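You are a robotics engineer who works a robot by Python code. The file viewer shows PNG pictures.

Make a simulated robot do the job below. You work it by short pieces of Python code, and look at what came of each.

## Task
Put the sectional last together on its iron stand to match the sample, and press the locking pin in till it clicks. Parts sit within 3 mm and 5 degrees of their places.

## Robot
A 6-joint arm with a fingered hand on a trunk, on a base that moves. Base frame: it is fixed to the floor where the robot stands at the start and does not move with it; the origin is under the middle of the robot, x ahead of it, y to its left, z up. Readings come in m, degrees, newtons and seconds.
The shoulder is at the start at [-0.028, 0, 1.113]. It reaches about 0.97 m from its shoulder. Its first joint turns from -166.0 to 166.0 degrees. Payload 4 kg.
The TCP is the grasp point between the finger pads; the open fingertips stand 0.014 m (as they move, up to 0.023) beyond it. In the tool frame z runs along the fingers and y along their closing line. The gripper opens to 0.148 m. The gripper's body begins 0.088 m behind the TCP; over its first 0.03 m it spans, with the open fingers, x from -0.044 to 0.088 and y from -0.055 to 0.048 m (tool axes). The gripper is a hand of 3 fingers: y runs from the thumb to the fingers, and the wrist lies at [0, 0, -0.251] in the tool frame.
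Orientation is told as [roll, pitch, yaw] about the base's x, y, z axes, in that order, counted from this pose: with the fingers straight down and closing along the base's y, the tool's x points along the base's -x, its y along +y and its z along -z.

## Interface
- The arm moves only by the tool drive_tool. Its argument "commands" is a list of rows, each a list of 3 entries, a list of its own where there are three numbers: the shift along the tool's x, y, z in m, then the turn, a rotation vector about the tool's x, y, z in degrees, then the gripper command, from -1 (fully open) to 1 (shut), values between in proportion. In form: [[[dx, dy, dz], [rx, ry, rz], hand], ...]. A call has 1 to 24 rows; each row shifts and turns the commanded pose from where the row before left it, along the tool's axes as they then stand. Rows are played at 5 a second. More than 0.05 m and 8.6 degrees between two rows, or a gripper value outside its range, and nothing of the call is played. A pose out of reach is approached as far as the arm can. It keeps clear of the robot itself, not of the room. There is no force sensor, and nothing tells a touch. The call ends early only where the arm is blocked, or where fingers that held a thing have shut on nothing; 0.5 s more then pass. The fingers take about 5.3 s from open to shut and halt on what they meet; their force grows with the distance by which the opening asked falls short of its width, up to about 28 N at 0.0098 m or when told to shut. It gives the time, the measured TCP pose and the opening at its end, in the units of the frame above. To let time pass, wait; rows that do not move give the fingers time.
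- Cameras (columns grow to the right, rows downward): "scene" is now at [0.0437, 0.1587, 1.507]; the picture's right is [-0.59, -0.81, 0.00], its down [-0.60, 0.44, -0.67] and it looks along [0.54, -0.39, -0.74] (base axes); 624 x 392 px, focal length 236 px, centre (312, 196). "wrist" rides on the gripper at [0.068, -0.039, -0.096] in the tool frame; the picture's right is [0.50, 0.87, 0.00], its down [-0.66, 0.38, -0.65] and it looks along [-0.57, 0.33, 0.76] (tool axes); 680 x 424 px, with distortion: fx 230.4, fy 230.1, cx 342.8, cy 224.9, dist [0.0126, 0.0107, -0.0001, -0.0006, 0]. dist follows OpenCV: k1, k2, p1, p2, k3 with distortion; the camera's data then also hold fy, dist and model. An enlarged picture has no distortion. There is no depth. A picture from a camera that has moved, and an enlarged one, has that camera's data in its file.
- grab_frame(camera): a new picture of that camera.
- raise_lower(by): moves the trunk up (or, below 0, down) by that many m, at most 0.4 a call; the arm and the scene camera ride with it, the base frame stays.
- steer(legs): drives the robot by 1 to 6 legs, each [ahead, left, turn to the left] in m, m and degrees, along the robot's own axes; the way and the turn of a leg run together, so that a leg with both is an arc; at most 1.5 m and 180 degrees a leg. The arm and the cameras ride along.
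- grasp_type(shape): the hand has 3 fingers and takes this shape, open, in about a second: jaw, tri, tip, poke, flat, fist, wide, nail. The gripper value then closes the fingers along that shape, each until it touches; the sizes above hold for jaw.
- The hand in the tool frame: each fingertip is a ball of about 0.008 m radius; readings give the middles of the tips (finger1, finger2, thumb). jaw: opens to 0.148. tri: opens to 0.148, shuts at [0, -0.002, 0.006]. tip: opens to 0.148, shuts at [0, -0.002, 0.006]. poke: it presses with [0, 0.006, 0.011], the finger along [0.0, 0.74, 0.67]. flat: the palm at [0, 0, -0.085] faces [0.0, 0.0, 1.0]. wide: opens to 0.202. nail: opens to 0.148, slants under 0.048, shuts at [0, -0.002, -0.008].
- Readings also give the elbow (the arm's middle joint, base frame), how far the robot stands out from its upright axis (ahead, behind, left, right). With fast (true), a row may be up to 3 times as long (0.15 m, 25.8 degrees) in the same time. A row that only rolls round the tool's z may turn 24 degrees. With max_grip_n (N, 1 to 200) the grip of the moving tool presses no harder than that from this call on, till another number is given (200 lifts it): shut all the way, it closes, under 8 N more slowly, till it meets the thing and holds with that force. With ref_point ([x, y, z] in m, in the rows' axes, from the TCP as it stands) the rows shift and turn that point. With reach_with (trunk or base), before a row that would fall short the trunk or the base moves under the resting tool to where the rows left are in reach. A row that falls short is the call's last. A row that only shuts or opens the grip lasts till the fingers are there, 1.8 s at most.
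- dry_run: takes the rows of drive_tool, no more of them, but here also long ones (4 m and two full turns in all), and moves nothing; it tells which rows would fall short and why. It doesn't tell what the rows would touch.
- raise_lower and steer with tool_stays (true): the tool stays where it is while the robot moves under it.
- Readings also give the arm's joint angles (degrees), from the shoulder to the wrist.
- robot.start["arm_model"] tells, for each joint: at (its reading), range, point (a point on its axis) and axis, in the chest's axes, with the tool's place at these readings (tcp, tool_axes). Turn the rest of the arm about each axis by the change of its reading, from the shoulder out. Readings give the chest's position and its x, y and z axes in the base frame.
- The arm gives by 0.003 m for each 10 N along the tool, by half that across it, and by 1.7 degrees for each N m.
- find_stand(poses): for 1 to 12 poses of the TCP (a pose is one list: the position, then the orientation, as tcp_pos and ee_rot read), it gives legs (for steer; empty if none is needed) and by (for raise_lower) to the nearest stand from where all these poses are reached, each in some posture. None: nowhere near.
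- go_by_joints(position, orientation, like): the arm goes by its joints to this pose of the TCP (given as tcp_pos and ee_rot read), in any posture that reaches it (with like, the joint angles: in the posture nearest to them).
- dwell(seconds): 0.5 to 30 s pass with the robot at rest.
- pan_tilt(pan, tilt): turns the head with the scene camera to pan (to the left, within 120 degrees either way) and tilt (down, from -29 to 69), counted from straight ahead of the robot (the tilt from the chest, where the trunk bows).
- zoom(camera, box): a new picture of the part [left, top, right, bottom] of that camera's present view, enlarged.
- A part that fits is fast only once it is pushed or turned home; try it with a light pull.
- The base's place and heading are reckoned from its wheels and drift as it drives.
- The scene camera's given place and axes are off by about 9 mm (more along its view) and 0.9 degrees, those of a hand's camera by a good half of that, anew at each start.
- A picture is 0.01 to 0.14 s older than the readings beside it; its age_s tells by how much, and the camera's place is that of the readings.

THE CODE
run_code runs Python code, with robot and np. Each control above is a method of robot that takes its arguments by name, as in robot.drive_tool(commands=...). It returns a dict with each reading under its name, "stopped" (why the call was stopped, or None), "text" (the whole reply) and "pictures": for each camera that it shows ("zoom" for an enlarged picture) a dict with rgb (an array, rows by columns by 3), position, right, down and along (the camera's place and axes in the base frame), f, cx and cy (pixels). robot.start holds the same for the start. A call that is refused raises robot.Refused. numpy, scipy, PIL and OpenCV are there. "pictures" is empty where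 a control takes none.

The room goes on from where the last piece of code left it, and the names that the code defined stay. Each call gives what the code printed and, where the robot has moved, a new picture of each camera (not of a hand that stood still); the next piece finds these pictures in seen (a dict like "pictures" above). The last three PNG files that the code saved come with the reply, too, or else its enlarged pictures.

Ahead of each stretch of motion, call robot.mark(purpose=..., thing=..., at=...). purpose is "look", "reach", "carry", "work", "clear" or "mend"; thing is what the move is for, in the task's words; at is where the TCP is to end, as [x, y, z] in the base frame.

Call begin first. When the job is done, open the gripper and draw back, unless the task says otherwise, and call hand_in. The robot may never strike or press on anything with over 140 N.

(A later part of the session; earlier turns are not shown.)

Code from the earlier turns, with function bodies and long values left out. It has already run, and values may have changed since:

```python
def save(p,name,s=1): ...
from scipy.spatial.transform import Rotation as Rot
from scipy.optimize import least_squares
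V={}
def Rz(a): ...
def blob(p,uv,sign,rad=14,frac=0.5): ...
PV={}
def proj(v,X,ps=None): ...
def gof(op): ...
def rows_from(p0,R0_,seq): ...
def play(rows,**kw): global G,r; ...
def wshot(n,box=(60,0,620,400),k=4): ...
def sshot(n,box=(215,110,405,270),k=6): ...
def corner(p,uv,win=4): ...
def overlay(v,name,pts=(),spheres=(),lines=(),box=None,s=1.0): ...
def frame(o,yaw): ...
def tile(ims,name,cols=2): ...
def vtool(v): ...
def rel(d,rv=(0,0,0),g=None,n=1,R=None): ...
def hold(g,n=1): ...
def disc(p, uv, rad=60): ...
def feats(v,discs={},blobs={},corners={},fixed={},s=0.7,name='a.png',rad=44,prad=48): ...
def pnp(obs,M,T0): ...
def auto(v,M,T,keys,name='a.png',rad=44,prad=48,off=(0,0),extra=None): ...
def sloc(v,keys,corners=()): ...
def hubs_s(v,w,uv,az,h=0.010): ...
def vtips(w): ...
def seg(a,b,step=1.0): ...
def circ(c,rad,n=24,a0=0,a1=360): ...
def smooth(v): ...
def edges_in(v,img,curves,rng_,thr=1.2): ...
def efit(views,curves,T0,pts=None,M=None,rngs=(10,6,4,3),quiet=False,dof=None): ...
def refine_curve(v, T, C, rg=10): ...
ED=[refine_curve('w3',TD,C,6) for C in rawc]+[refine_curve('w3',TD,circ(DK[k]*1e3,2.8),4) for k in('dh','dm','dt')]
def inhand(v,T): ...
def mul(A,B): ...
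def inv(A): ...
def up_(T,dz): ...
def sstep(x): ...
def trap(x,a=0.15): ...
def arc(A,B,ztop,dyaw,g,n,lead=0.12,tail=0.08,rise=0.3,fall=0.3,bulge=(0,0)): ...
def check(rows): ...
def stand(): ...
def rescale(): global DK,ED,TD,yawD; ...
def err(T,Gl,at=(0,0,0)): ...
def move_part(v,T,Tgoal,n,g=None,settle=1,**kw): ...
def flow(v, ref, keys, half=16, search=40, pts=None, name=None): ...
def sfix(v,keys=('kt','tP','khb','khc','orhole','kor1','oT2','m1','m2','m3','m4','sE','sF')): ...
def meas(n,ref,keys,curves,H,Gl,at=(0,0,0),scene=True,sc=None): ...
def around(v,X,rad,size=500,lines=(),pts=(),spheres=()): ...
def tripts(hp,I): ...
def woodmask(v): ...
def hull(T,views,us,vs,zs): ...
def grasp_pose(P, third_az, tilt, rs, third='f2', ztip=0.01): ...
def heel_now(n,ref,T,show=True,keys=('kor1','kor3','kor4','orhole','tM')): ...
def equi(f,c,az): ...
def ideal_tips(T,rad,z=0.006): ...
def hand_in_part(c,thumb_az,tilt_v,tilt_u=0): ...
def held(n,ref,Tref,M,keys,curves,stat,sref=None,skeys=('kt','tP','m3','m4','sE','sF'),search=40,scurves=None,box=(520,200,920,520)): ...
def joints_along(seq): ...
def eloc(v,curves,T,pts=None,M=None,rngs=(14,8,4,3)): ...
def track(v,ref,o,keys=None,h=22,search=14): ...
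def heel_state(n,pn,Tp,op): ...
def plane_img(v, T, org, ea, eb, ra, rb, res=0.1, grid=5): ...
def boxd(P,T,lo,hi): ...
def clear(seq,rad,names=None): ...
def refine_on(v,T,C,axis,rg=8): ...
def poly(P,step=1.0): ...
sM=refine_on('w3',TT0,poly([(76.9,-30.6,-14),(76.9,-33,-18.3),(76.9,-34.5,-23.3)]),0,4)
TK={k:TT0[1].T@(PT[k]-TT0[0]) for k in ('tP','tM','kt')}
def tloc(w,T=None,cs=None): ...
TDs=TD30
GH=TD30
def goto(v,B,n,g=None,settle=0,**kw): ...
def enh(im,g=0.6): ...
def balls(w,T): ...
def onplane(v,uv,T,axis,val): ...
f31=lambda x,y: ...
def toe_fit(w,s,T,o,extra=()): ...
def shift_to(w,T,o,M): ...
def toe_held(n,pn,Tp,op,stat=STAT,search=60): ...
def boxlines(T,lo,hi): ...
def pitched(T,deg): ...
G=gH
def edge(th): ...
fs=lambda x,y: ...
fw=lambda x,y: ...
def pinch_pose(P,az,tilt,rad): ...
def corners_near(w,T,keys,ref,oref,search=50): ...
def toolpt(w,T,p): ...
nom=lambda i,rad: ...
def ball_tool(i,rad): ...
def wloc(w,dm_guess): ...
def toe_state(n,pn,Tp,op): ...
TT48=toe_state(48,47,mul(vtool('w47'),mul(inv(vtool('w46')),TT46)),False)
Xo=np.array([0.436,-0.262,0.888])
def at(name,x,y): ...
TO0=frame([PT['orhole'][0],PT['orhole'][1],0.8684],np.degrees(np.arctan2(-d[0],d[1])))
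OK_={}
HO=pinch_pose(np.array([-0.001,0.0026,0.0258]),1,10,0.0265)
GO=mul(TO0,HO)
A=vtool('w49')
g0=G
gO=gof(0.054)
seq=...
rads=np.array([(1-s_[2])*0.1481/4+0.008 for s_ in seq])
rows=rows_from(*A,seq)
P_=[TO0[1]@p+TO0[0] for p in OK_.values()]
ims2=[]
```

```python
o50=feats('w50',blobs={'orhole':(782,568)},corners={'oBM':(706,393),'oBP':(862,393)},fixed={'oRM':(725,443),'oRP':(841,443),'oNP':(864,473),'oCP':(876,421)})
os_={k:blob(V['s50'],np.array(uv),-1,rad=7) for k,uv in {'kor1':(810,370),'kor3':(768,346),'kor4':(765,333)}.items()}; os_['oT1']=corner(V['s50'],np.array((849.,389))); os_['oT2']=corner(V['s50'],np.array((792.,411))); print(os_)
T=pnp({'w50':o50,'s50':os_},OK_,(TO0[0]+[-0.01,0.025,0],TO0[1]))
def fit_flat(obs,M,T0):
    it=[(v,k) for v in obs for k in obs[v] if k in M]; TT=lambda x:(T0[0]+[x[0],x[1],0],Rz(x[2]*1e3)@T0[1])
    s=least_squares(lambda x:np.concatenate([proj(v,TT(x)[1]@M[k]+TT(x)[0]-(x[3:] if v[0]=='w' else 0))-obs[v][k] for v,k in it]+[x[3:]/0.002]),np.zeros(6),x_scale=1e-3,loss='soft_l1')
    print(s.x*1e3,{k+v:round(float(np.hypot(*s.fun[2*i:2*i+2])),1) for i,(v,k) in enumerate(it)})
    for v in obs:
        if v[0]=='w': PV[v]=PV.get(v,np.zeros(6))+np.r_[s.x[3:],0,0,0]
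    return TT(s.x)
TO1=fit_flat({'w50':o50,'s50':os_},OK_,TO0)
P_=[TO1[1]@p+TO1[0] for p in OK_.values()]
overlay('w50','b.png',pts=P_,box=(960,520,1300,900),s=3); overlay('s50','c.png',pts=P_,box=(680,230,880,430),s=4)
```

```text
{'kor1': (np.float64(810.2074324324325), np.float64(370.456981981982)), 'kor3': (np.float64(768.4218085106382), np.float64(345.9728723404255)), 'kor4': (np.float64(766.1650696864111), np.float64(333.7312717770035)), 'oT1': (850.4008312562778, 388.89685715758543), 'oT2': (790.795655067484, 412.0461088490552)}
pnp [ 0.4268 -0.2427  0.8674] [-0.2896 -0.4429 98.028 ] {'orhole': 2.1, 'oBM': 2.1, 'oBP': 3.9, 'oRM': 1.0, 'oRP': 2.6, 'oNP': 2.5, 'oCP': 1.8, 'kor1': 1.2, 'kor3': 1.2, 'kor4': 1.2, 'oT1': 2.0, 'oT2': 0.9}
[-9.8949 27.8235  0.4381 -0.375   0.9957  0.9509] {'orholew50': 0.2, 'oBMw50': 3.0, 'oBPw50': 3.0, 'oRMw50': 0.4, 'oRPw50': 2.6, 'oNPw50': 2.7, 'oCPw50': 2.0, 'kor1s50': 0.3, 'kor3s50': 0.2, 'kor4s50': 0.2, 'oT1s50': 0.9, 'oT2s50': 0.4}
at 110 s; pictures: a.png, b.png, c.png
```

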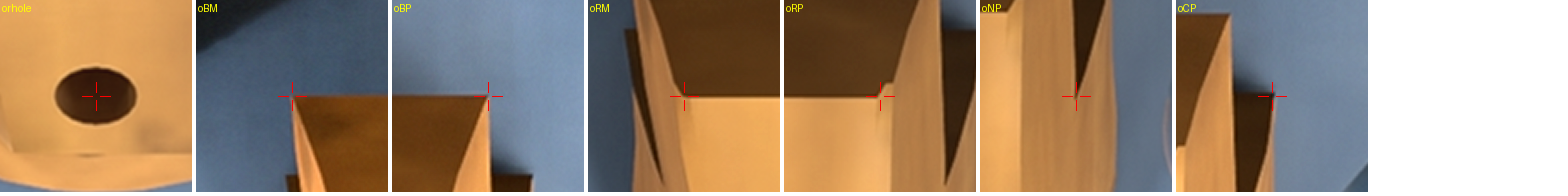

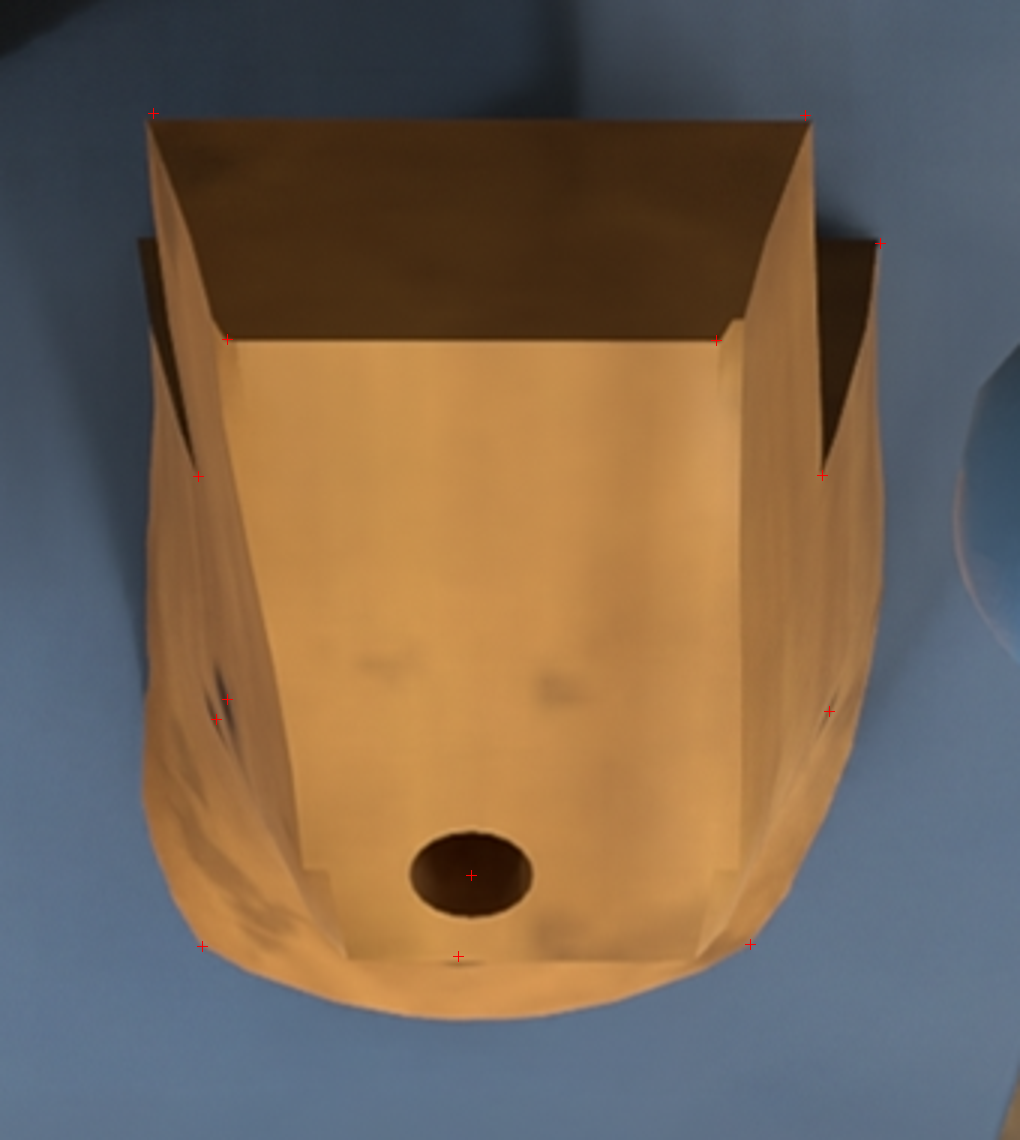

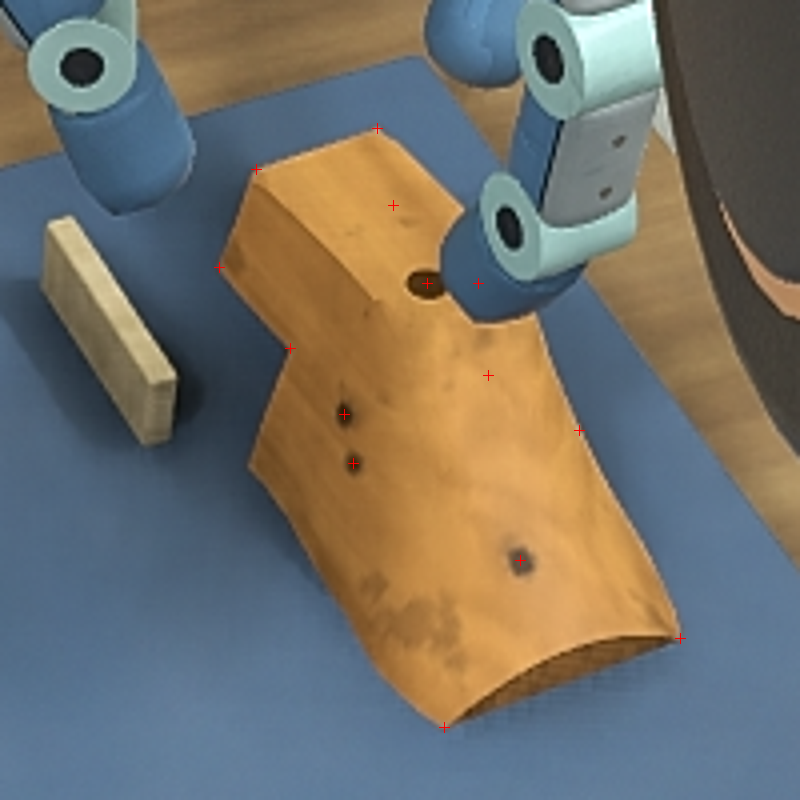

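```python
fw=lambda x,y:(960+x/3,520+y/3)
def inO(uv,axis,val): return TO1[1].T@(onplane('w50',uv,TO1,axis,val*1e-3)-TO1[0])
for nm,xy in [('CP',(879,240)),('mid',(866,330)),('NP',(823,470)),('CM',(139,240)),('mid',(153,330)),('NM',(197,473))]: print(nm,np.round(inO(fw(*xy),0,-12.3)*1e3,1))
for nm,xy in [('BP',(813,121)),('mid',(765,240)),('sh',(743,319)),('RP',(721,340)),('BM',(146,120)),('mid',(190,240)),('RM',(227,340))]: print(nm,np.round(inO(fw(*xy),0,-33.6)*1e3,1))
for nm,xy in [('P0',(738,869)),('M0',(302,869)),('P8',(698,958)),('M8',(346,958))]: print(nm,np.round(inO(fw(*xy),2,41.2)*1e3,1))
cP_=refine_on('w50',TO1,seg((-12.3,24.1,1.5),(-12.3,19.5,21.5)),0,4); cM_=refine_on('w50',TO1,seg((-12.3,-19.9,1.5),(-12.3,-15.6,20)),0,3)
print(np.round(cP_[::2]*1e3,1).tolist()); print(np.round(cM_[::2]*1e3,1).tolist())
```

```text
CP [-12.3  24.2   0.3]
mid [-12.3  22.7   9.4]
NP [-12.3  19.2  22.4]
CM [-12.3 -20.    0.3]
mid [-12.3 -18.4   9.4]
NM [-12.3 -15.   22.6]
BP [-33.6  16.8  23.2]
mid [-33.6  13.9  33.3]
sh [-33.6  12.5  39.5]
RP [-33.6  11.4  41.1]
BM [-33.6 -15.6  23.1]
mid [-33.6 -12.7  33.3]
RM [-33.6 -10.5  41.1]
P0 [-0.5 14.3 41.2]
M0 [-0.5 -9.1 41.2]
P8 [ 6.6 12.5 41.2]
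M8 [ 6.5 -7.1 41.2]
[[-12.3, 23.9, 1.4], [-12.3, 23.6, 3.6], [-12.3, 23.3, 5.8], [-12.3, 22.9, 7.9], [-12.3, 22.5, 10.1], [-12.3, 21.9, 12.1], [-12.3, 21.4, 14.2], [-12.3, 20.9, 16.3], [-12.3, 20.4, 18.4], [-12.3, 19.8, 20.5]]
[[-12.3, -19.9, 1.5], [-12.3, -19.5, 3.7], [-12.3, -19.1, 5.9], [-12.3, -18.7, 8.2], [-12.3, -18.2, 10.3], [-12.3, -17.7, 12.5], [-12.3, -17.1, 14.7], [-12.3, -16.1, 16.6], [-12.3, -15.6, 18.8]]
at 110 s; pictures: none, as the robot has not moved
```

```python
OK_.update({'oBP':np.array([-33.6,16.8,23.15])*1e-3,'oBM':np.array([-33.6,-15.6,23.15])*1e-3,'oRP':np.array([-33.6,11.4,41.1])*1e-3,'oCP':np.array([-12.3,24.2,0.3])*1e-3,'oCM':np.array([-12.3,-20,0.3])*1e-3})
EO=[seg((-33.6,-14.5,23.15),(-33.6,15.7,23.15)),seg((-33.6,-9.5,41.1),(-33.6,10.4,41.1)),circ((0,0,41.2),3.3),poly([(-33.6,16.5,24.2),(-33.6,13.9,33.3),(-33.6,12.7,38.6)]),poly([(-33.6,-15.3,24.2),(-33.6,-12.7,33.3),(-33.6,-11.3,39)]),cP_[:18]]
tM_=refine_on('w50',TO1,poly([(-30,-10.9,41.15),(-14,-9.6,41.15),(-1.5,-9.1,41.15)]),2,4); tP_=refine_on('w50',TO1,seg((-28,12.6,41.15),(-1.5,14.2,41.15)),2,4)
hc=refine_on('w50',TO1,EO[2],2,4); print('hole',hc.mean(0)*1e3,np.hypot(hc[:,0],hc[:,1]).mean()*1e3)
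HO=pinch_pose(np.array([0.0018,0.0028,0.0101]),2,16,0.0307); GO=mul(TO1,HO)
for rad in (0.039,0.0307,0.0195): print(rad,np.round([(HO[0]+HO[1]@ball_tool(i,rad))*1e3 for i in range(3)],1).tolist())
A=vtool('w50'); B=up_(GO,0.0035); rv=Rot.from_matrix(B[1]@A[1].T).as_rotvec(); gO=gof(0.062); seq=[]
for u in np.arange(1,9)/8:
    s_=float(sstep(u/0.7)); z_=0.5*u+0.5*float(sstep(u)); seq.append((A[0]+(B[0]-A[0])*[s_,s_,z_],Rot.from_rotvec(rv*z_).as_matrix()@A[1],gO))
for s_ in seq: print(np.round([TO1[1].T@(s_[0]+s_[1]@ball_tool(i,0.038)-TO1[0])*1e3 for i in range(3)],0).tolist())
clear(seq,0.039,['slat','riser','decoy']); rows=rows_from(*A,seq); check(rows); Q=joints_along(seq+[up_(GO,0.05)])
```

```text
hole [ 0.1456 -0.0048 41.2   ] 3.219353633006403
0.039 [[-3.1, 37.8, 8.7], [55.5, 4.9, 27.0], [-1.3, -32.5, 9.2]]
0.0307 [[1.1, 30.7, 9.8], [47.6, 4.6, 24.7], [2.5, -25.1, 10.4]]
0.0195 [[6.8, 21.2, 11.4], [36.8, 4.2, 21.6], [7.5, -15.3, 11.9]]
[[-33.0, 33.0, 49.0], [25.0, -1.0, 61.0], [-32.0, -36.0, 49.0]]
[[-26.0, 34.0, 44.0], [32.0, 1.0, 57.0], [-26.0, -35.0, 44.0]]
[[-17.0, 35.0, 38.0], [40.0, 2.0, 52.0], [-17.0, -33.0, 39.0]]
[[-9.0, 36.0, 32.0], [48.0, 3.0, 47.0], [-8.0, -32.0, 33.0]]
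[[-4.0, 37.0, 26.0], [54.0, 4.0, 42.0], [-3.0, -32.0, 27.0]]
[[-3.0, 37.0, 20.0], [55.0, 5.0, 37.0], [-1.0, -32.0, 21.0]]
[[-3.0, 37.0, 16.0], [55.0, 5.0, 33.0], [-1.0, -32.0, 16.0]]
[[-3.0, 37.0, 12.0], [55.0, 5.0, 30.0], [-1.0, -32.0, 13.0]]
{'slat': (10.7, 7), 'riser': (46.9, 0), 'decoy': (13.8, 7)}
8 rows; max step 0.010060947346037992 max turn 0.9778151354066763
min [13.8 56.2  0.  38.6 -3.8 82.  99.1  0. ] max [ 14.366  59.399   0.     46.674  -1.471  89.367 100.627   0.   ] end [14.2 56.5  0.  41.  -3.8 89.4 99.1  0. ]
at 110 s; pictures: none, as the robot has not moved
```

```python
robot.mark(purpose='reach',thing='orange instep of the last',at=[float(a) for a in GO[0]])
play(rows)
wshot('w51'); sshot('s51'); sfix('s51',('m3','m4','sE','sF'))
EOw=EO[:5]+[tM_,tP_]
def ofeat(w,T):
    o=feats(w,blobs={'orhole':proj(w,T[1]@OK_['orhole']+T[0])*.7}); return o
o51=ofeat('w51',TO1); eloc('w51',EOw,TO1,o51,OK_,rngs=(12,6,3,3))
err(vtool('w51'),GO); P_=mul(inv(TO1),vtool('w51')); print(np.round([(P_[0]+P_[1]@ball_tool(i,0.0307))*1e3 for i in range(3)],1).tolist())
overlay('w51','b.png',lines=[C@TO1[1].T+TO1[0] for C in EOw+[EO[5]]],s=0.7); overlay('s51','c.png',pts=[TO1[1]@p+TO1[0] for p in OK_.values()],box=(650,200,900,440),s=3)
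```

```text
t 111.4 tcp [0.4236, -0.2275, 0.8953] [8.2, -13.9, 68.5] open 0.0625 stopped None 
 tips [[0.033, 0.0191, 0.0071], [-0.0344, 0.0186, 0.0059], [0.0002, -0.0389, 0.0058]] radii [38.1 39.1 38.9] 
 q [13.8, 59.3, 0.0, 43.3, -3.9, 84.5, 99.8] chest [0.5704, 0.4171, 1.1176] {"joints allow a turn about the tool's z of": [70.0, -270.0]}
s51 loc [-0.0871 -0.0099 -0.0235] [-0.0007  0.0188  0.012 ] {'m3': 0.2, 'm4': 0.2, 'sE': 0.1, 'sF': 0.1}
efit [ 0.4269 -0.2418  0.8688] [ 0.      0.     97.5112] n 149 inl 138 med 0.43
w51 eloc [-0.3484 -0.3775 -0.4287]
offset mm [ 1.3189 -0.7667  2.8518] deg [0.1139 0.1161 0.0486]
[[0.2, 29.6, 12.7], [46.6, 3.4, 27.6], [1.6, -26.3, 13.1]]
at 111 s; pictures: scene, wrist, a.png, b.png, c.png
```

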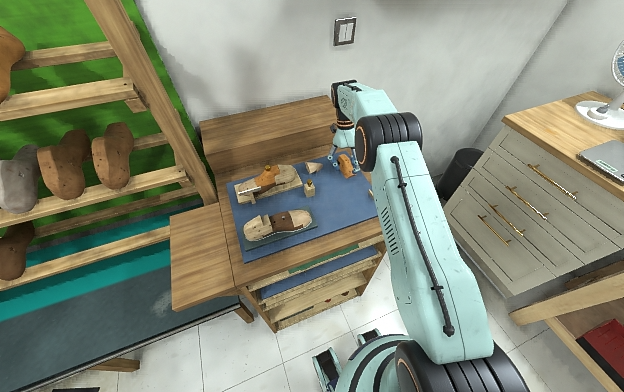

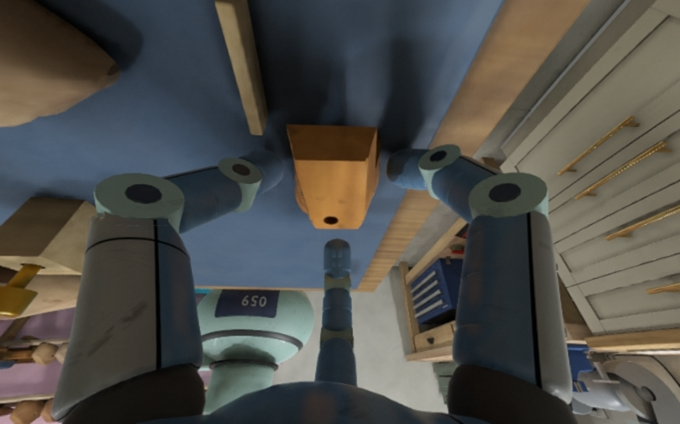

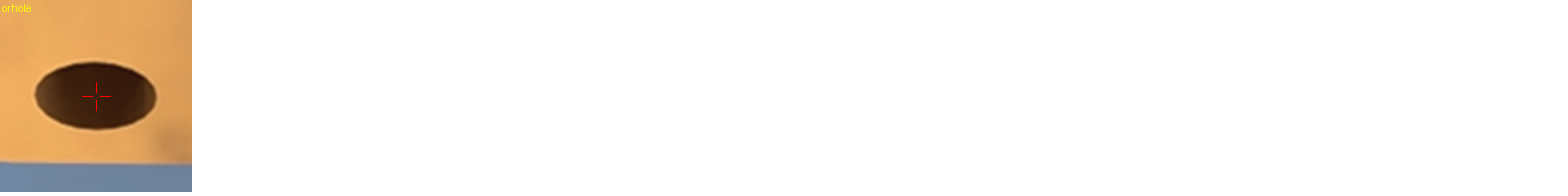

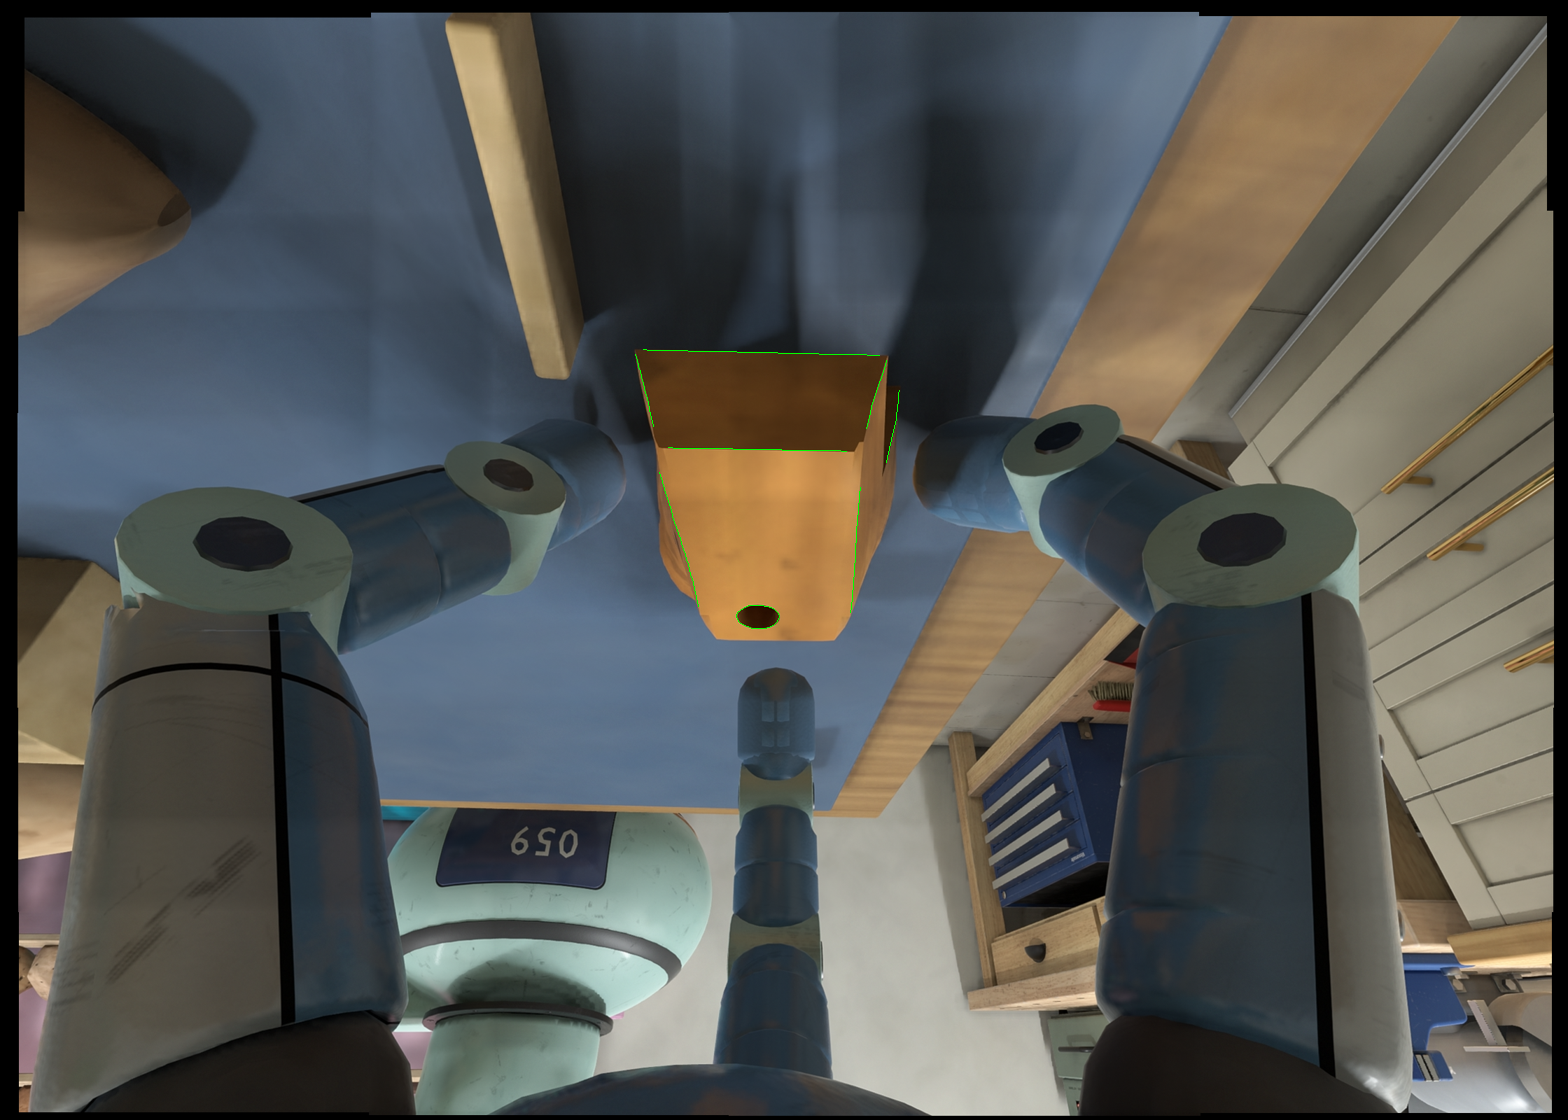

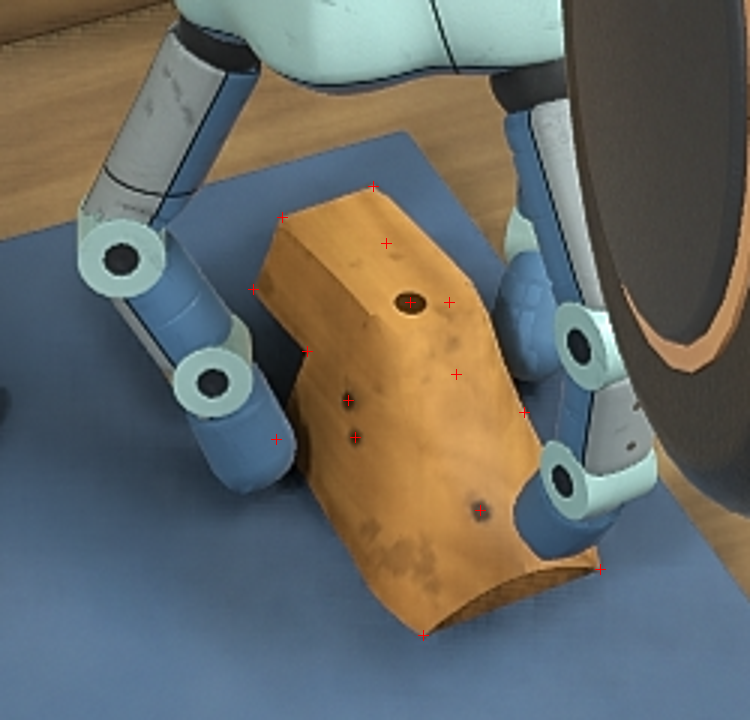

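```python
T=efit(['w51'],EOw,TO1,rngs=(4,3)); err(T,TO1)
ax=[0,0,2,0,0,2,2]
EO2=[refine_on('w51',TO1,C,a,3) for C,a in zip(EOw,ax)]
print([ (len(a),len(b),np.round((b.mean(0)-a.mean(0))*1e3,2).tolist()) for a,b in zip(EOw,EO2)])
gH=gof(0.038)
A=vtool('w51'); rv=Rot.from_matrix(GO[1]@A[1].T).as_rotvec()
seq=[(A[0]+(GO[0]-A[0])*[a,a,b],Rot.from_rotvec(rv*a).as_matrix()@A[1],gof(0.053)) for a,b in [(0.6,0.25),(1,0.6),(1,1)]]
play(rows_from(*A,seq)+hold(gH,1)+hold(gH,6),max_grip_n=8)
wshot('w52'); sshot('s52'); sfix('s52',('m3','m4','sE','sF'))
def sknots(s,T,keys=('kor1','kor3','kor4'),rad=6): return {k:blob(V[s],proj(s,T[1]@OK_[k]+T[0]),-1,rad=rad) for k in keys}
overlay('w52','b.png',lines=[C@TO1[1].T+TO1[0] for C in EO2],box=(600,300,1650,1200),s=1); overlay('s52','c.png',pts=[TO1[1]@p+TO1[0] for p in OK_.values()],box=(650,200,900,440),s=3)
```

```text
efit [ 0.4262 -0.2423  0.8684] [ 0.4771  0.1352 97.6924] n 149 inl 137 med 0.22
offset mm [-0.3601 -0.1681 -0.0169] deg [-0.1972  0.455   0.1807]
[(30, 30, [0.0, -0.0, -0.06]), (19, 19, [0.0, 0.0, 0.06]), (24, 24, [0.01, 0.01, 0.0]), (12, 12, [0.0, -0.05, -0.02]), (12, 12, [0.0, 0.01, -0.01]), (26, 26, [-0.0, 0.01, 0.0]), (26, 26, [0.0, 0.02, 0.0])]
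t 114.2 tcp [0.4223, -0.2283, 0.8942] [8.3, -13.9, 68.5] open 0.0457 stopped None 
 tips [[0.0237, 0.015, 0.0037], [-0.021, 0.0123, 0.0043], [0.0001, -0.0308, 0.0049]] radii [28.  24.3 30.8] 
 q [14.0, 59.4, 0.0, 43.3, -4.0, 84.3, 99.7] chest [0.5705, 0.4174, 1.1176] {"joints allow a turn about the tool's z of": [70.0, -270.0]}
s52 loc [-0.0994 -0.0027 -0.0223] [-0.0006  0.0215  0.0122] {'m3': 0.3, 'm4': 0.2, 'sE': 0.1, 'sF': 0.1}
at 114 s; pictures: scene, wrist, b.png, c.png
```

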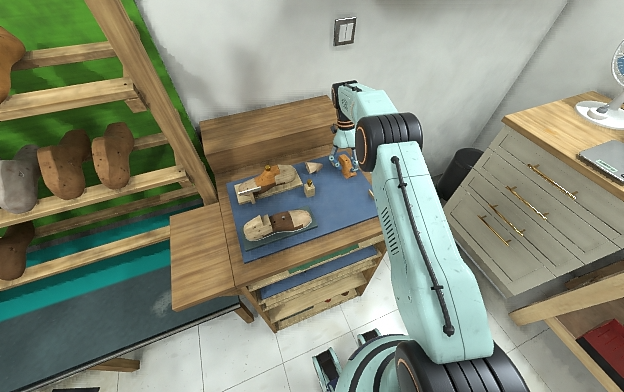

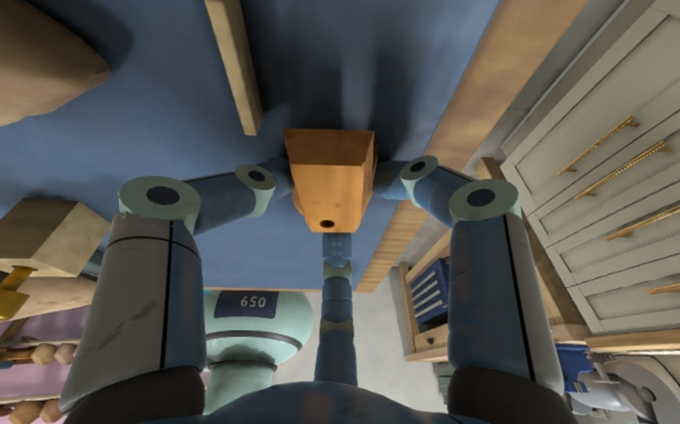

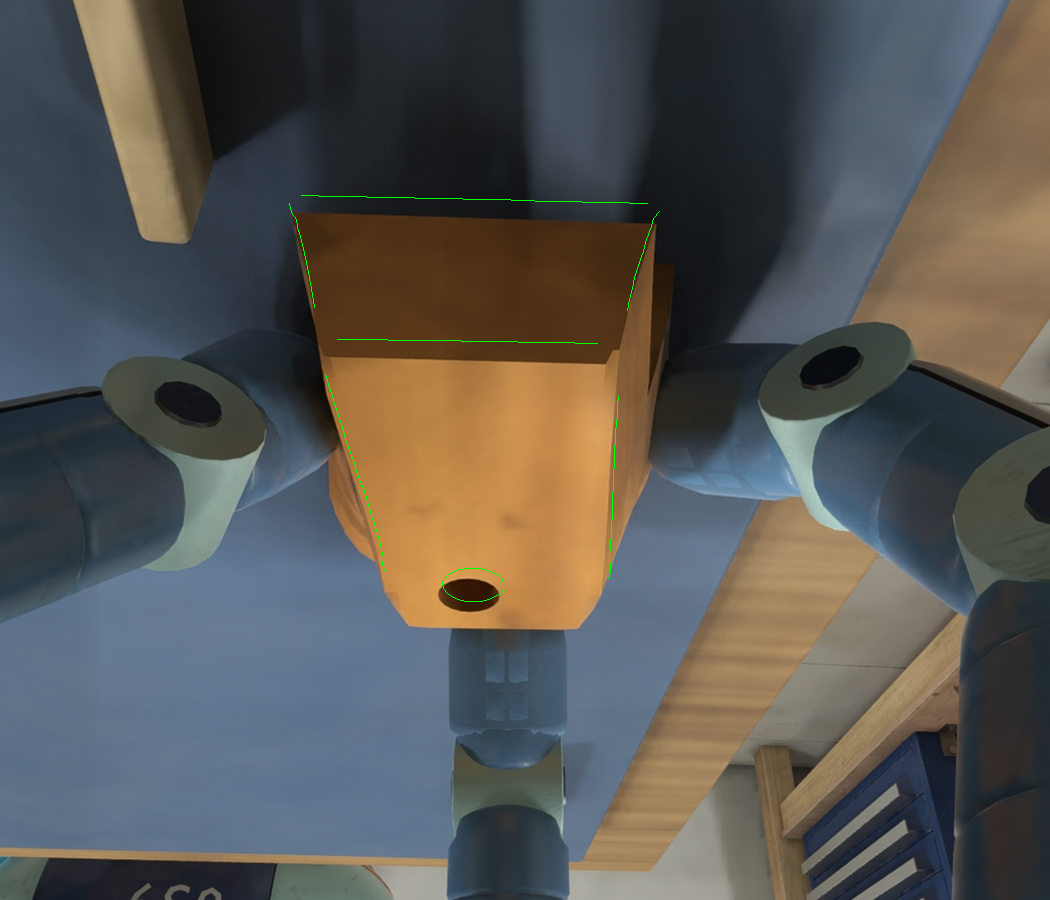

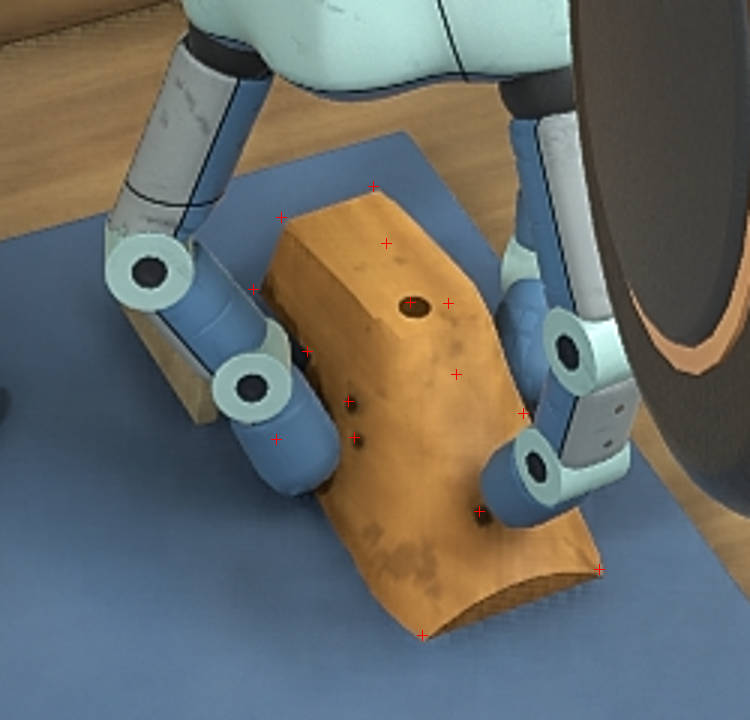

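```python
def ofit(w,T,o,curves=None):
    T=efit([w],curves or EO2,shift_to(w,T,o,OK_),pts={w:o},M=OK_,rngs=(8,5,3,3)); inhand(w,T); return T
PV['w52']=PV['w51'].copy()
o52=feats('w52',blobs={'orhole':np.array((1069,895))*.7},corners={'oBM':np.array((892,513))*.7,'oBP':np.array((1256,523))*.7})
TO52=ofit('w52',TO1,o52); err(TO52,TO1); print(np.round(balls('w52',TO52)-[0,0,28.3],1))
robot.mark(purpose='carry',thing='orange instep of the last',at=[float(a) for a in mul(GH,HO)[0]])
play(rel([0,0,0.006],n=2)+hold(G,2))
wshot('w53'); sshot('s53'); sfix('s53',('m3','m4','sE','sF')); PV['w53']=PV['w52'].copy()
o53=track('w53','w52',o52,search=60)
TO53=ofit('w53',mul(vtool('w53'),mul(inv(vtool('w52')),TO52)),o53); err(TO53,TO1); print(np.round(balls('w53',TO53)-[0,0,28.3],1))
overlay('w53','b.png',lines=[C@TO53[1].T+TO53[0] for C in EO2],box=(600,300,1650,1200),s=1); overlay('s53','c.png',pts=[TO53[1]@p+TO53[0] for p in OK_.values()],box=(650,200,900,440),s=3)
```

```text
efit [ 0.4264 -0.241   0.8682] [ 0.1765  0.1281 96.8653] n 155 inl 150 med 0.08
in hand [ 16.2303 -12.7005  21.0597] [-0.8317 16.1406 27.2647]
offset mm [-0.1706  1.1859 -0.154 ] deg [-0.1492  0.1591 -0.6461]
[[  1.2  29.4  13.9]
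 [ 39.6   5.3  25.9]
 [  1.  -24.9  12.6]]
t 115.4 tcp [0.4214, -0.2266, 0.8994] [8.2, -13.9, 68.5] open 0.0427 stopped None 
 tips [[0.0242, 0.0136, 0.0039], [-0.0178, 0.0096, 0.0038], [0.0004, -0.031, 0.0048]] radii [27.8 20.2 31. ] 
 q [14.0, 58.9, 0.0, 43.4, -3.9, 84.7, 99.6] chest [0.5705, 0.4172, 1.1176] {"joints allow a turn about the tool's z of": [70.0, -270.0]}
s53 loc [-0.0981 -0.0175 -0.0293] [-0.0034  0.0185  0.0116] {'m3': 0.3, 'm4': 0.2, 'sE': 0.1, 'sF': 0.1}
{'orhole': [0.4, -23.1], 'oBM': [-7.0, -5.5], 'oBP': [-18.6, -17.4]}
efit [ 0.4265 -0.2409  0.8689] [ 0.1126  1.5312 99.1097] n 155 inl 147 med 0.14
in hand [ 16.7208 -13.1261  25.1617] [-0.0992 17.5953 29.5851]
offset mm [-0.106   1.301   0.4712] deg [-1.5314 -0.1099  1.5969]
[[  0.3  28.5  17.5]
 [ 34.4   3.1  30.2]
 [ -1.2 -24.8  16.7]]
at 115 s; pictures: scene, wrist, a.png, b.png, c.png
```

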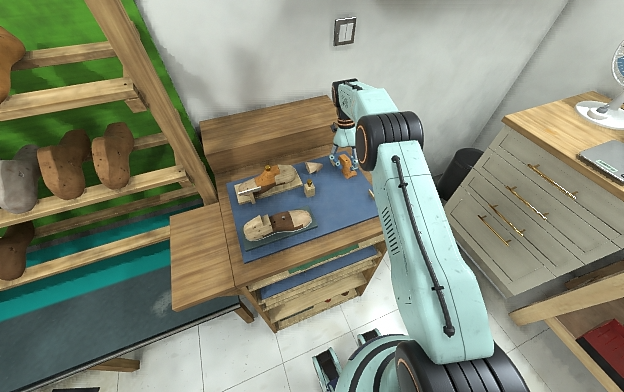

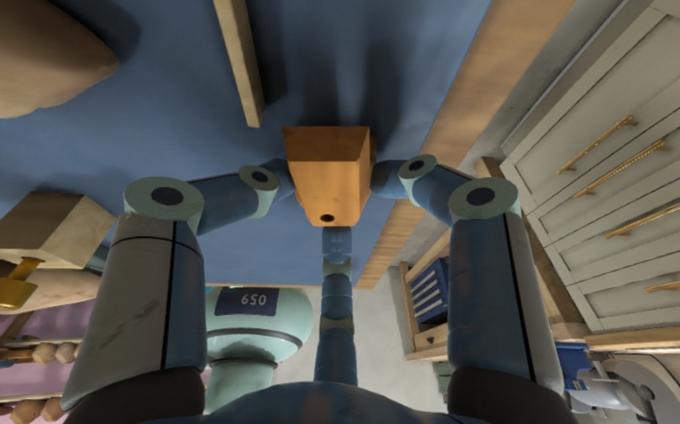

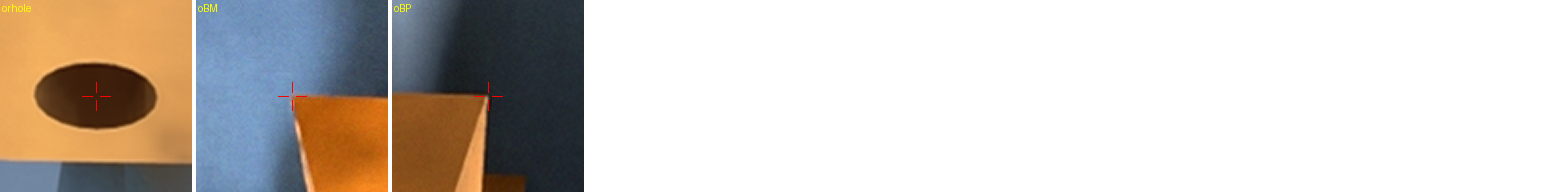

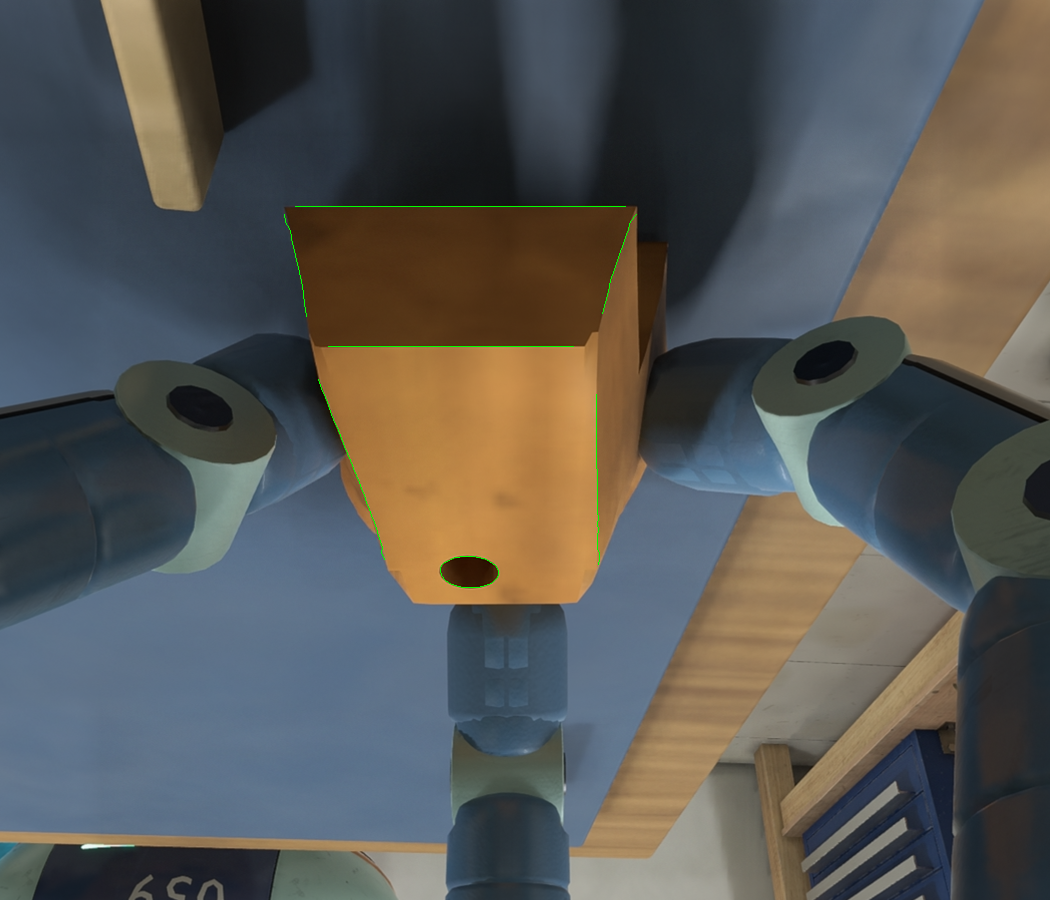

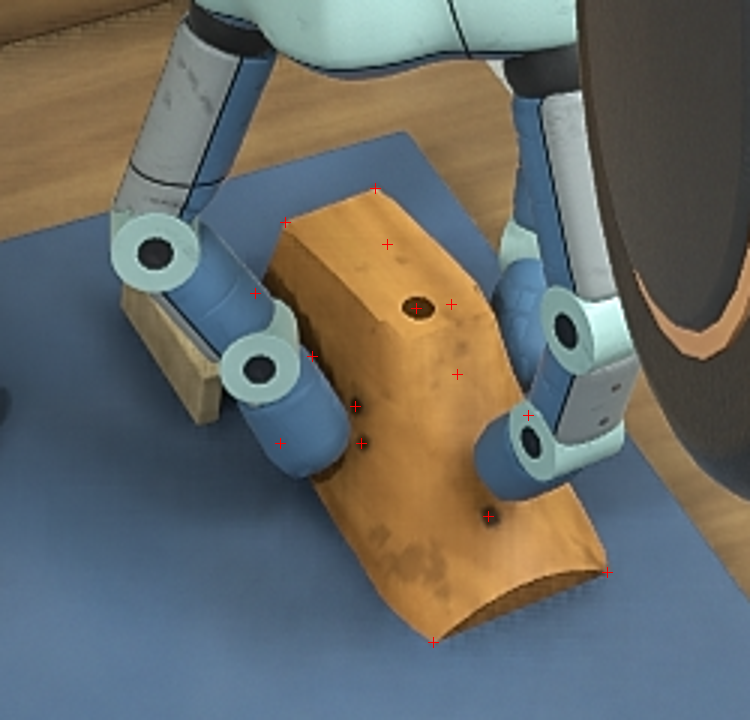

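```python
yaw53=np.degrees(np.arctan2(TO53[1][1,0],TO53[1][0,0])); TO2=frame([TO53[0][0],TO53[0][1],0.8684],yaw53)
HO=pinch_pose(np.array([0.0003,0.0026,0.0263]),1.5,17,0.0255); GO=mul(TO2,HO)
A=vtool('w53'); err(A,GO); rv=Rot.from_matrix(GO[1]@A[1].T).as_rotvec(); g1=gof(0.049)
seq=[(A[0]+(GO[0]-A[0])*a,Rot.from_rotvec(rv*a).as_matrix()@A[1],g1) for a in (0.35,0.75,1)]
Q=joints_along(seq+[up_(GO,0.04)])
robot.mark(purpose='mend',thing='orange instep of the last',at=[float(a) for a in GO[0]])
play(hold(g1,1)+rows_from(*A,seq))
wshot('w54'); sshot('s54'); sfix('s54',('m3','m4','sE','sF'))
TO54=fit_flat({'s54':sknots('s54',TO2,('kor1','kor3'))|{'orhole':blob(V['s54'],proj('s54',TO2[1]@OK_['orhole']+TO2[0]),-1,rad=10)}},OK_,TO2)
o54=ofeat('w54',TO54); eloc('w54',EO2,TO54,o54,OK_,rngs=(12,6,3,3))
TO54=efit(['w54'],EO2,TO54,rngs=(4,3),dof=[1,1,1,0,0,1])
P_=mul(inv(TO54),vtool('w54')); err(P_,HO); print(np.round([(P_[0]+P_[1]@ball_tool(i,0.0255))*1e3 for i in range(3)],1).tolist())
overlay('w54','b.png',lines=[C@TO54[1].T+TO54[0] for C in EO2],box=(600,300,1650,1200),s=1); overlay('s54','c.png',pts=[TO54[1]@p+TO54[0] for p in OK_.values()],box=(650,200,900,440),s=3)
```

```text
offset mm [-0.8154  2.4373 -9.8335] deg [-0.9374 -0.0678 -1.1061]
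min [13.8 58.4  0.  36.5 -4.4 86.2 98.2  0. ] max [13.93  60.55   0.    41.264 -4.05  92.884 99.245  0.   ] end [13.9 58.4  0.  36.5 -4.4 92.9 98.2  0. ]
t 117.0 tcp [0.4221, -0.2295, 0.9087] [8.3, -14.8, 69.5] open 0.0506 stopped None 
 tips [[0.028, 0.0161, 0.0052], [-0.0267, 0.016, 0.005], [-0.0002, -0.0329, 0.0055]] radii [32.3 31.1 32.9] 
 q [13.9, 60.2, 0.0, 39.4, -4.0, 88.3, 98.4] chest [0.5704, 0.4173, 1.1176] {"joints allow a turn about the tool's z of": [70.0, -270.0]}
s54 loc [-0.0778 -0.0196 -0.0513] [0.0034 0.015  0.0115] {'m3': 0.3, 'm4': 0.2, 'sE': 0.1, 'sF': 0.0}
[-0.1516  1.1651 -0.2873  0.      0.      0.    ] {'kor1s54': 0.1, 'kor3s54': 0.1, 'orholes54': 0.1}
efit [ 0.4275 -0.2385  0.8682] [ 0.      0.     98.8224] n 149 inl 136 med 0.39
w54 eloc [-1.1722 -1.1803  0.1746]
efit [ 0.4262 -0.2397  0.8684] [ 0.      0.     99.0979] n 149 inl 140 med 0.08
offset mm [-0.599   0.5466  0.8372] deg [-0.3698  0.1053  0.001 ]
[[-0.6, 26.5, 26.7], [37.8, 4.3, 40.2], [-0.0, -20.4, 27.6]]
at 117 s; pictures: scene, wrist, a.png, b.png, c.png
```

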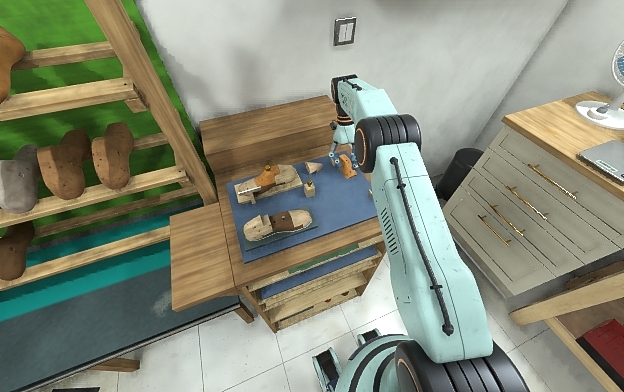

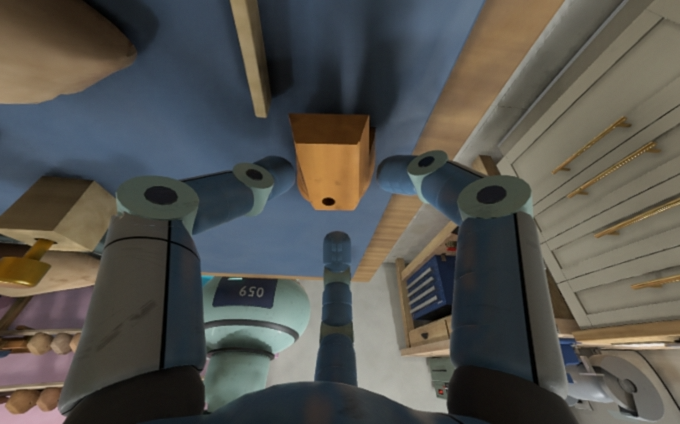

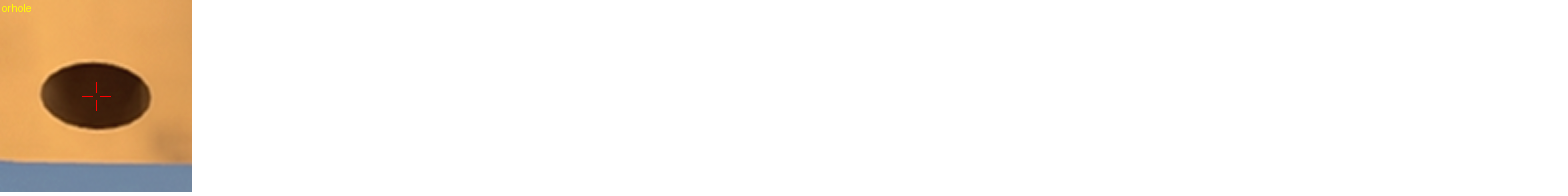

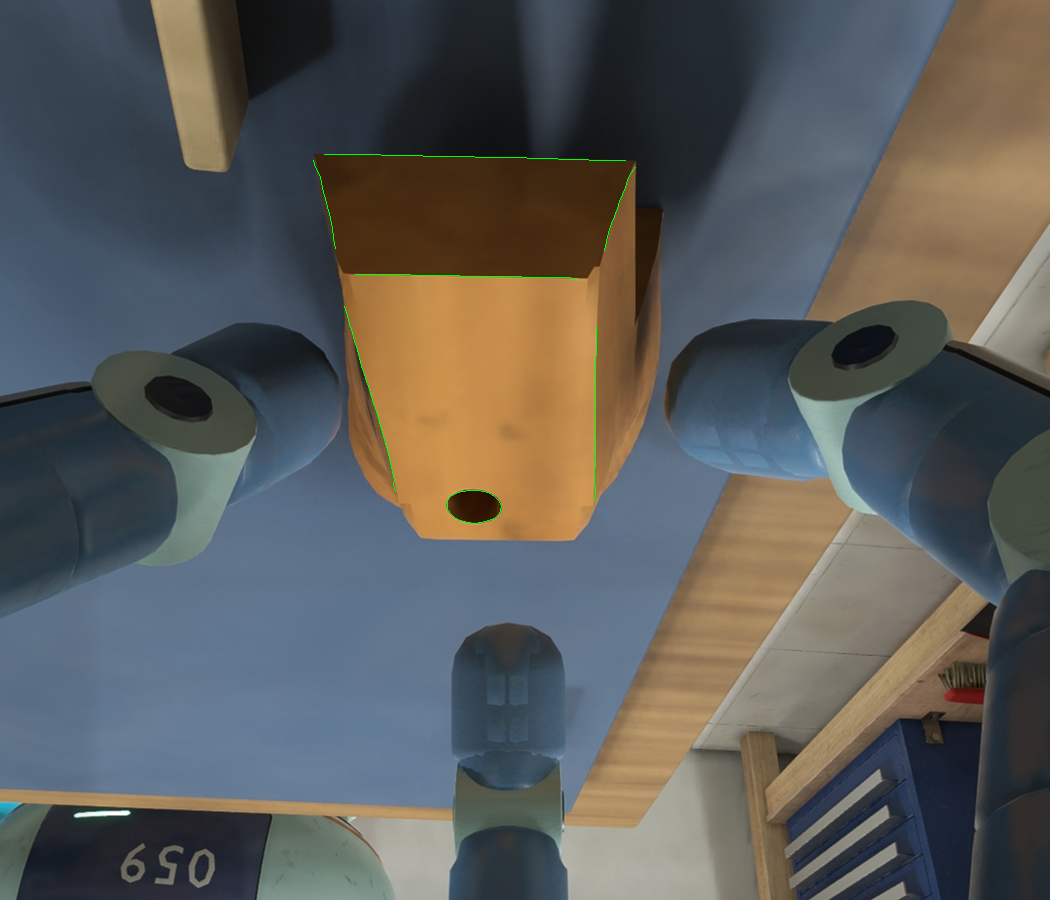

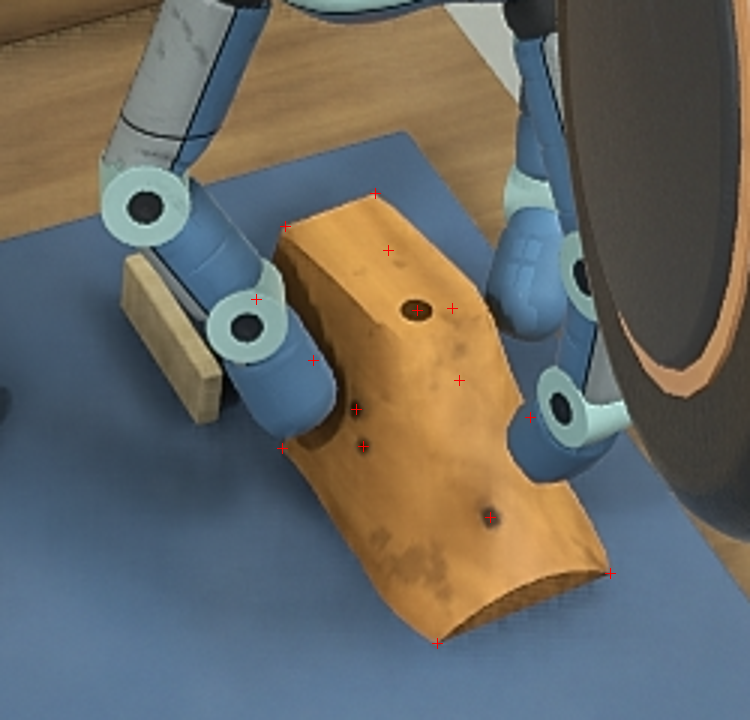

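```python
gH=gof(0.0315)
play(rel(TO54[1]@np.array([0.0006,-0.0005,-0.0018]),g=gof(0.045))+hold(gH,1)+hold(gH,7),max_grip_n=7)
def or_held(n,pn,Tp,op,box=(650,200,900,440)):
    w,wp,s='w%d'%n,'w%d'%pn,'s%d'%n; wshot(w); sshot(s); sfix(s,('m3','m4','sE','sF')); PV[w]=PV[wp].copy()
    o=track(w,wp,op,search=60); T=ofit(w,mul(vtool(w),mul(inv(vtool(wp)),Tp)),o); print(np.round(balls(w,T)-[0,0,28.3],1))
    overlay(w,'b.png',lines=[C@T[1].T+T[0] for C in EO2],box=(600,300,1650,1200),s=1); overlay(s,'c.png',pts=[T[1]@p+T[0] for p in OK_.values()],box=box,s=3); return T,o
o54.update(feats('w54',corners={'oBM':np.array((914,455))*.7,'oBP':np.array((1236,461))*.7}))
TO55,o55=or_held(55,54,TO54,o54); err(TO55,TO54)
```

```text
t 119.7 tcp [0.4227, -0.2285, 0.9087] [8.4, -14.8, 69.5] open 0.0348 stopped None 
 tips [[0.0215, 0.0133, 0.005], [-0.014, 0.0083, 0.0044], [0.0004, -0.0253, 0.0048]] radii [25.3 16.3 25.3] 
 q [13.9, 60.0, 0.0, 40.1, -4.0, 87.9, 98.5] chest [0.5704, 0.4173, 1.1176] {"joints allow a turn about the tool's z of": [70.0, -270.0]}
s55 loc [-0.0738 -0.0237 -0.0439] [0.0001 0.0155 0.0179] {'m3': 0.3, 'm4': 0.2, 'sE': 0.1, 'sF': 0.1}
{'orhole': [10.7, 15.5], 'oBM': [14.7, 19.0], 'oBP': [13.9, 20.1]}
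efit [ 0.4237 -0.2391  0.8697] [ 0.0777  0.0222 98.6797] n 155 inl 144 med 0.14
in hand [ 16.7418 -11.3233  35.3983] [-0.2585 16.913  28.1006]
[[ -1.5  25.4  26.5]
 [ 27.3   3.1  37.6]
 [ -1.6 -21.3  27.2]]
offset mm [-2.5333  0.6185  1.3389] deg [-0.0339  0.0733 -0.4182]
at 120 s; pictures: scene, wrist, a.png, b.png, c.png
```

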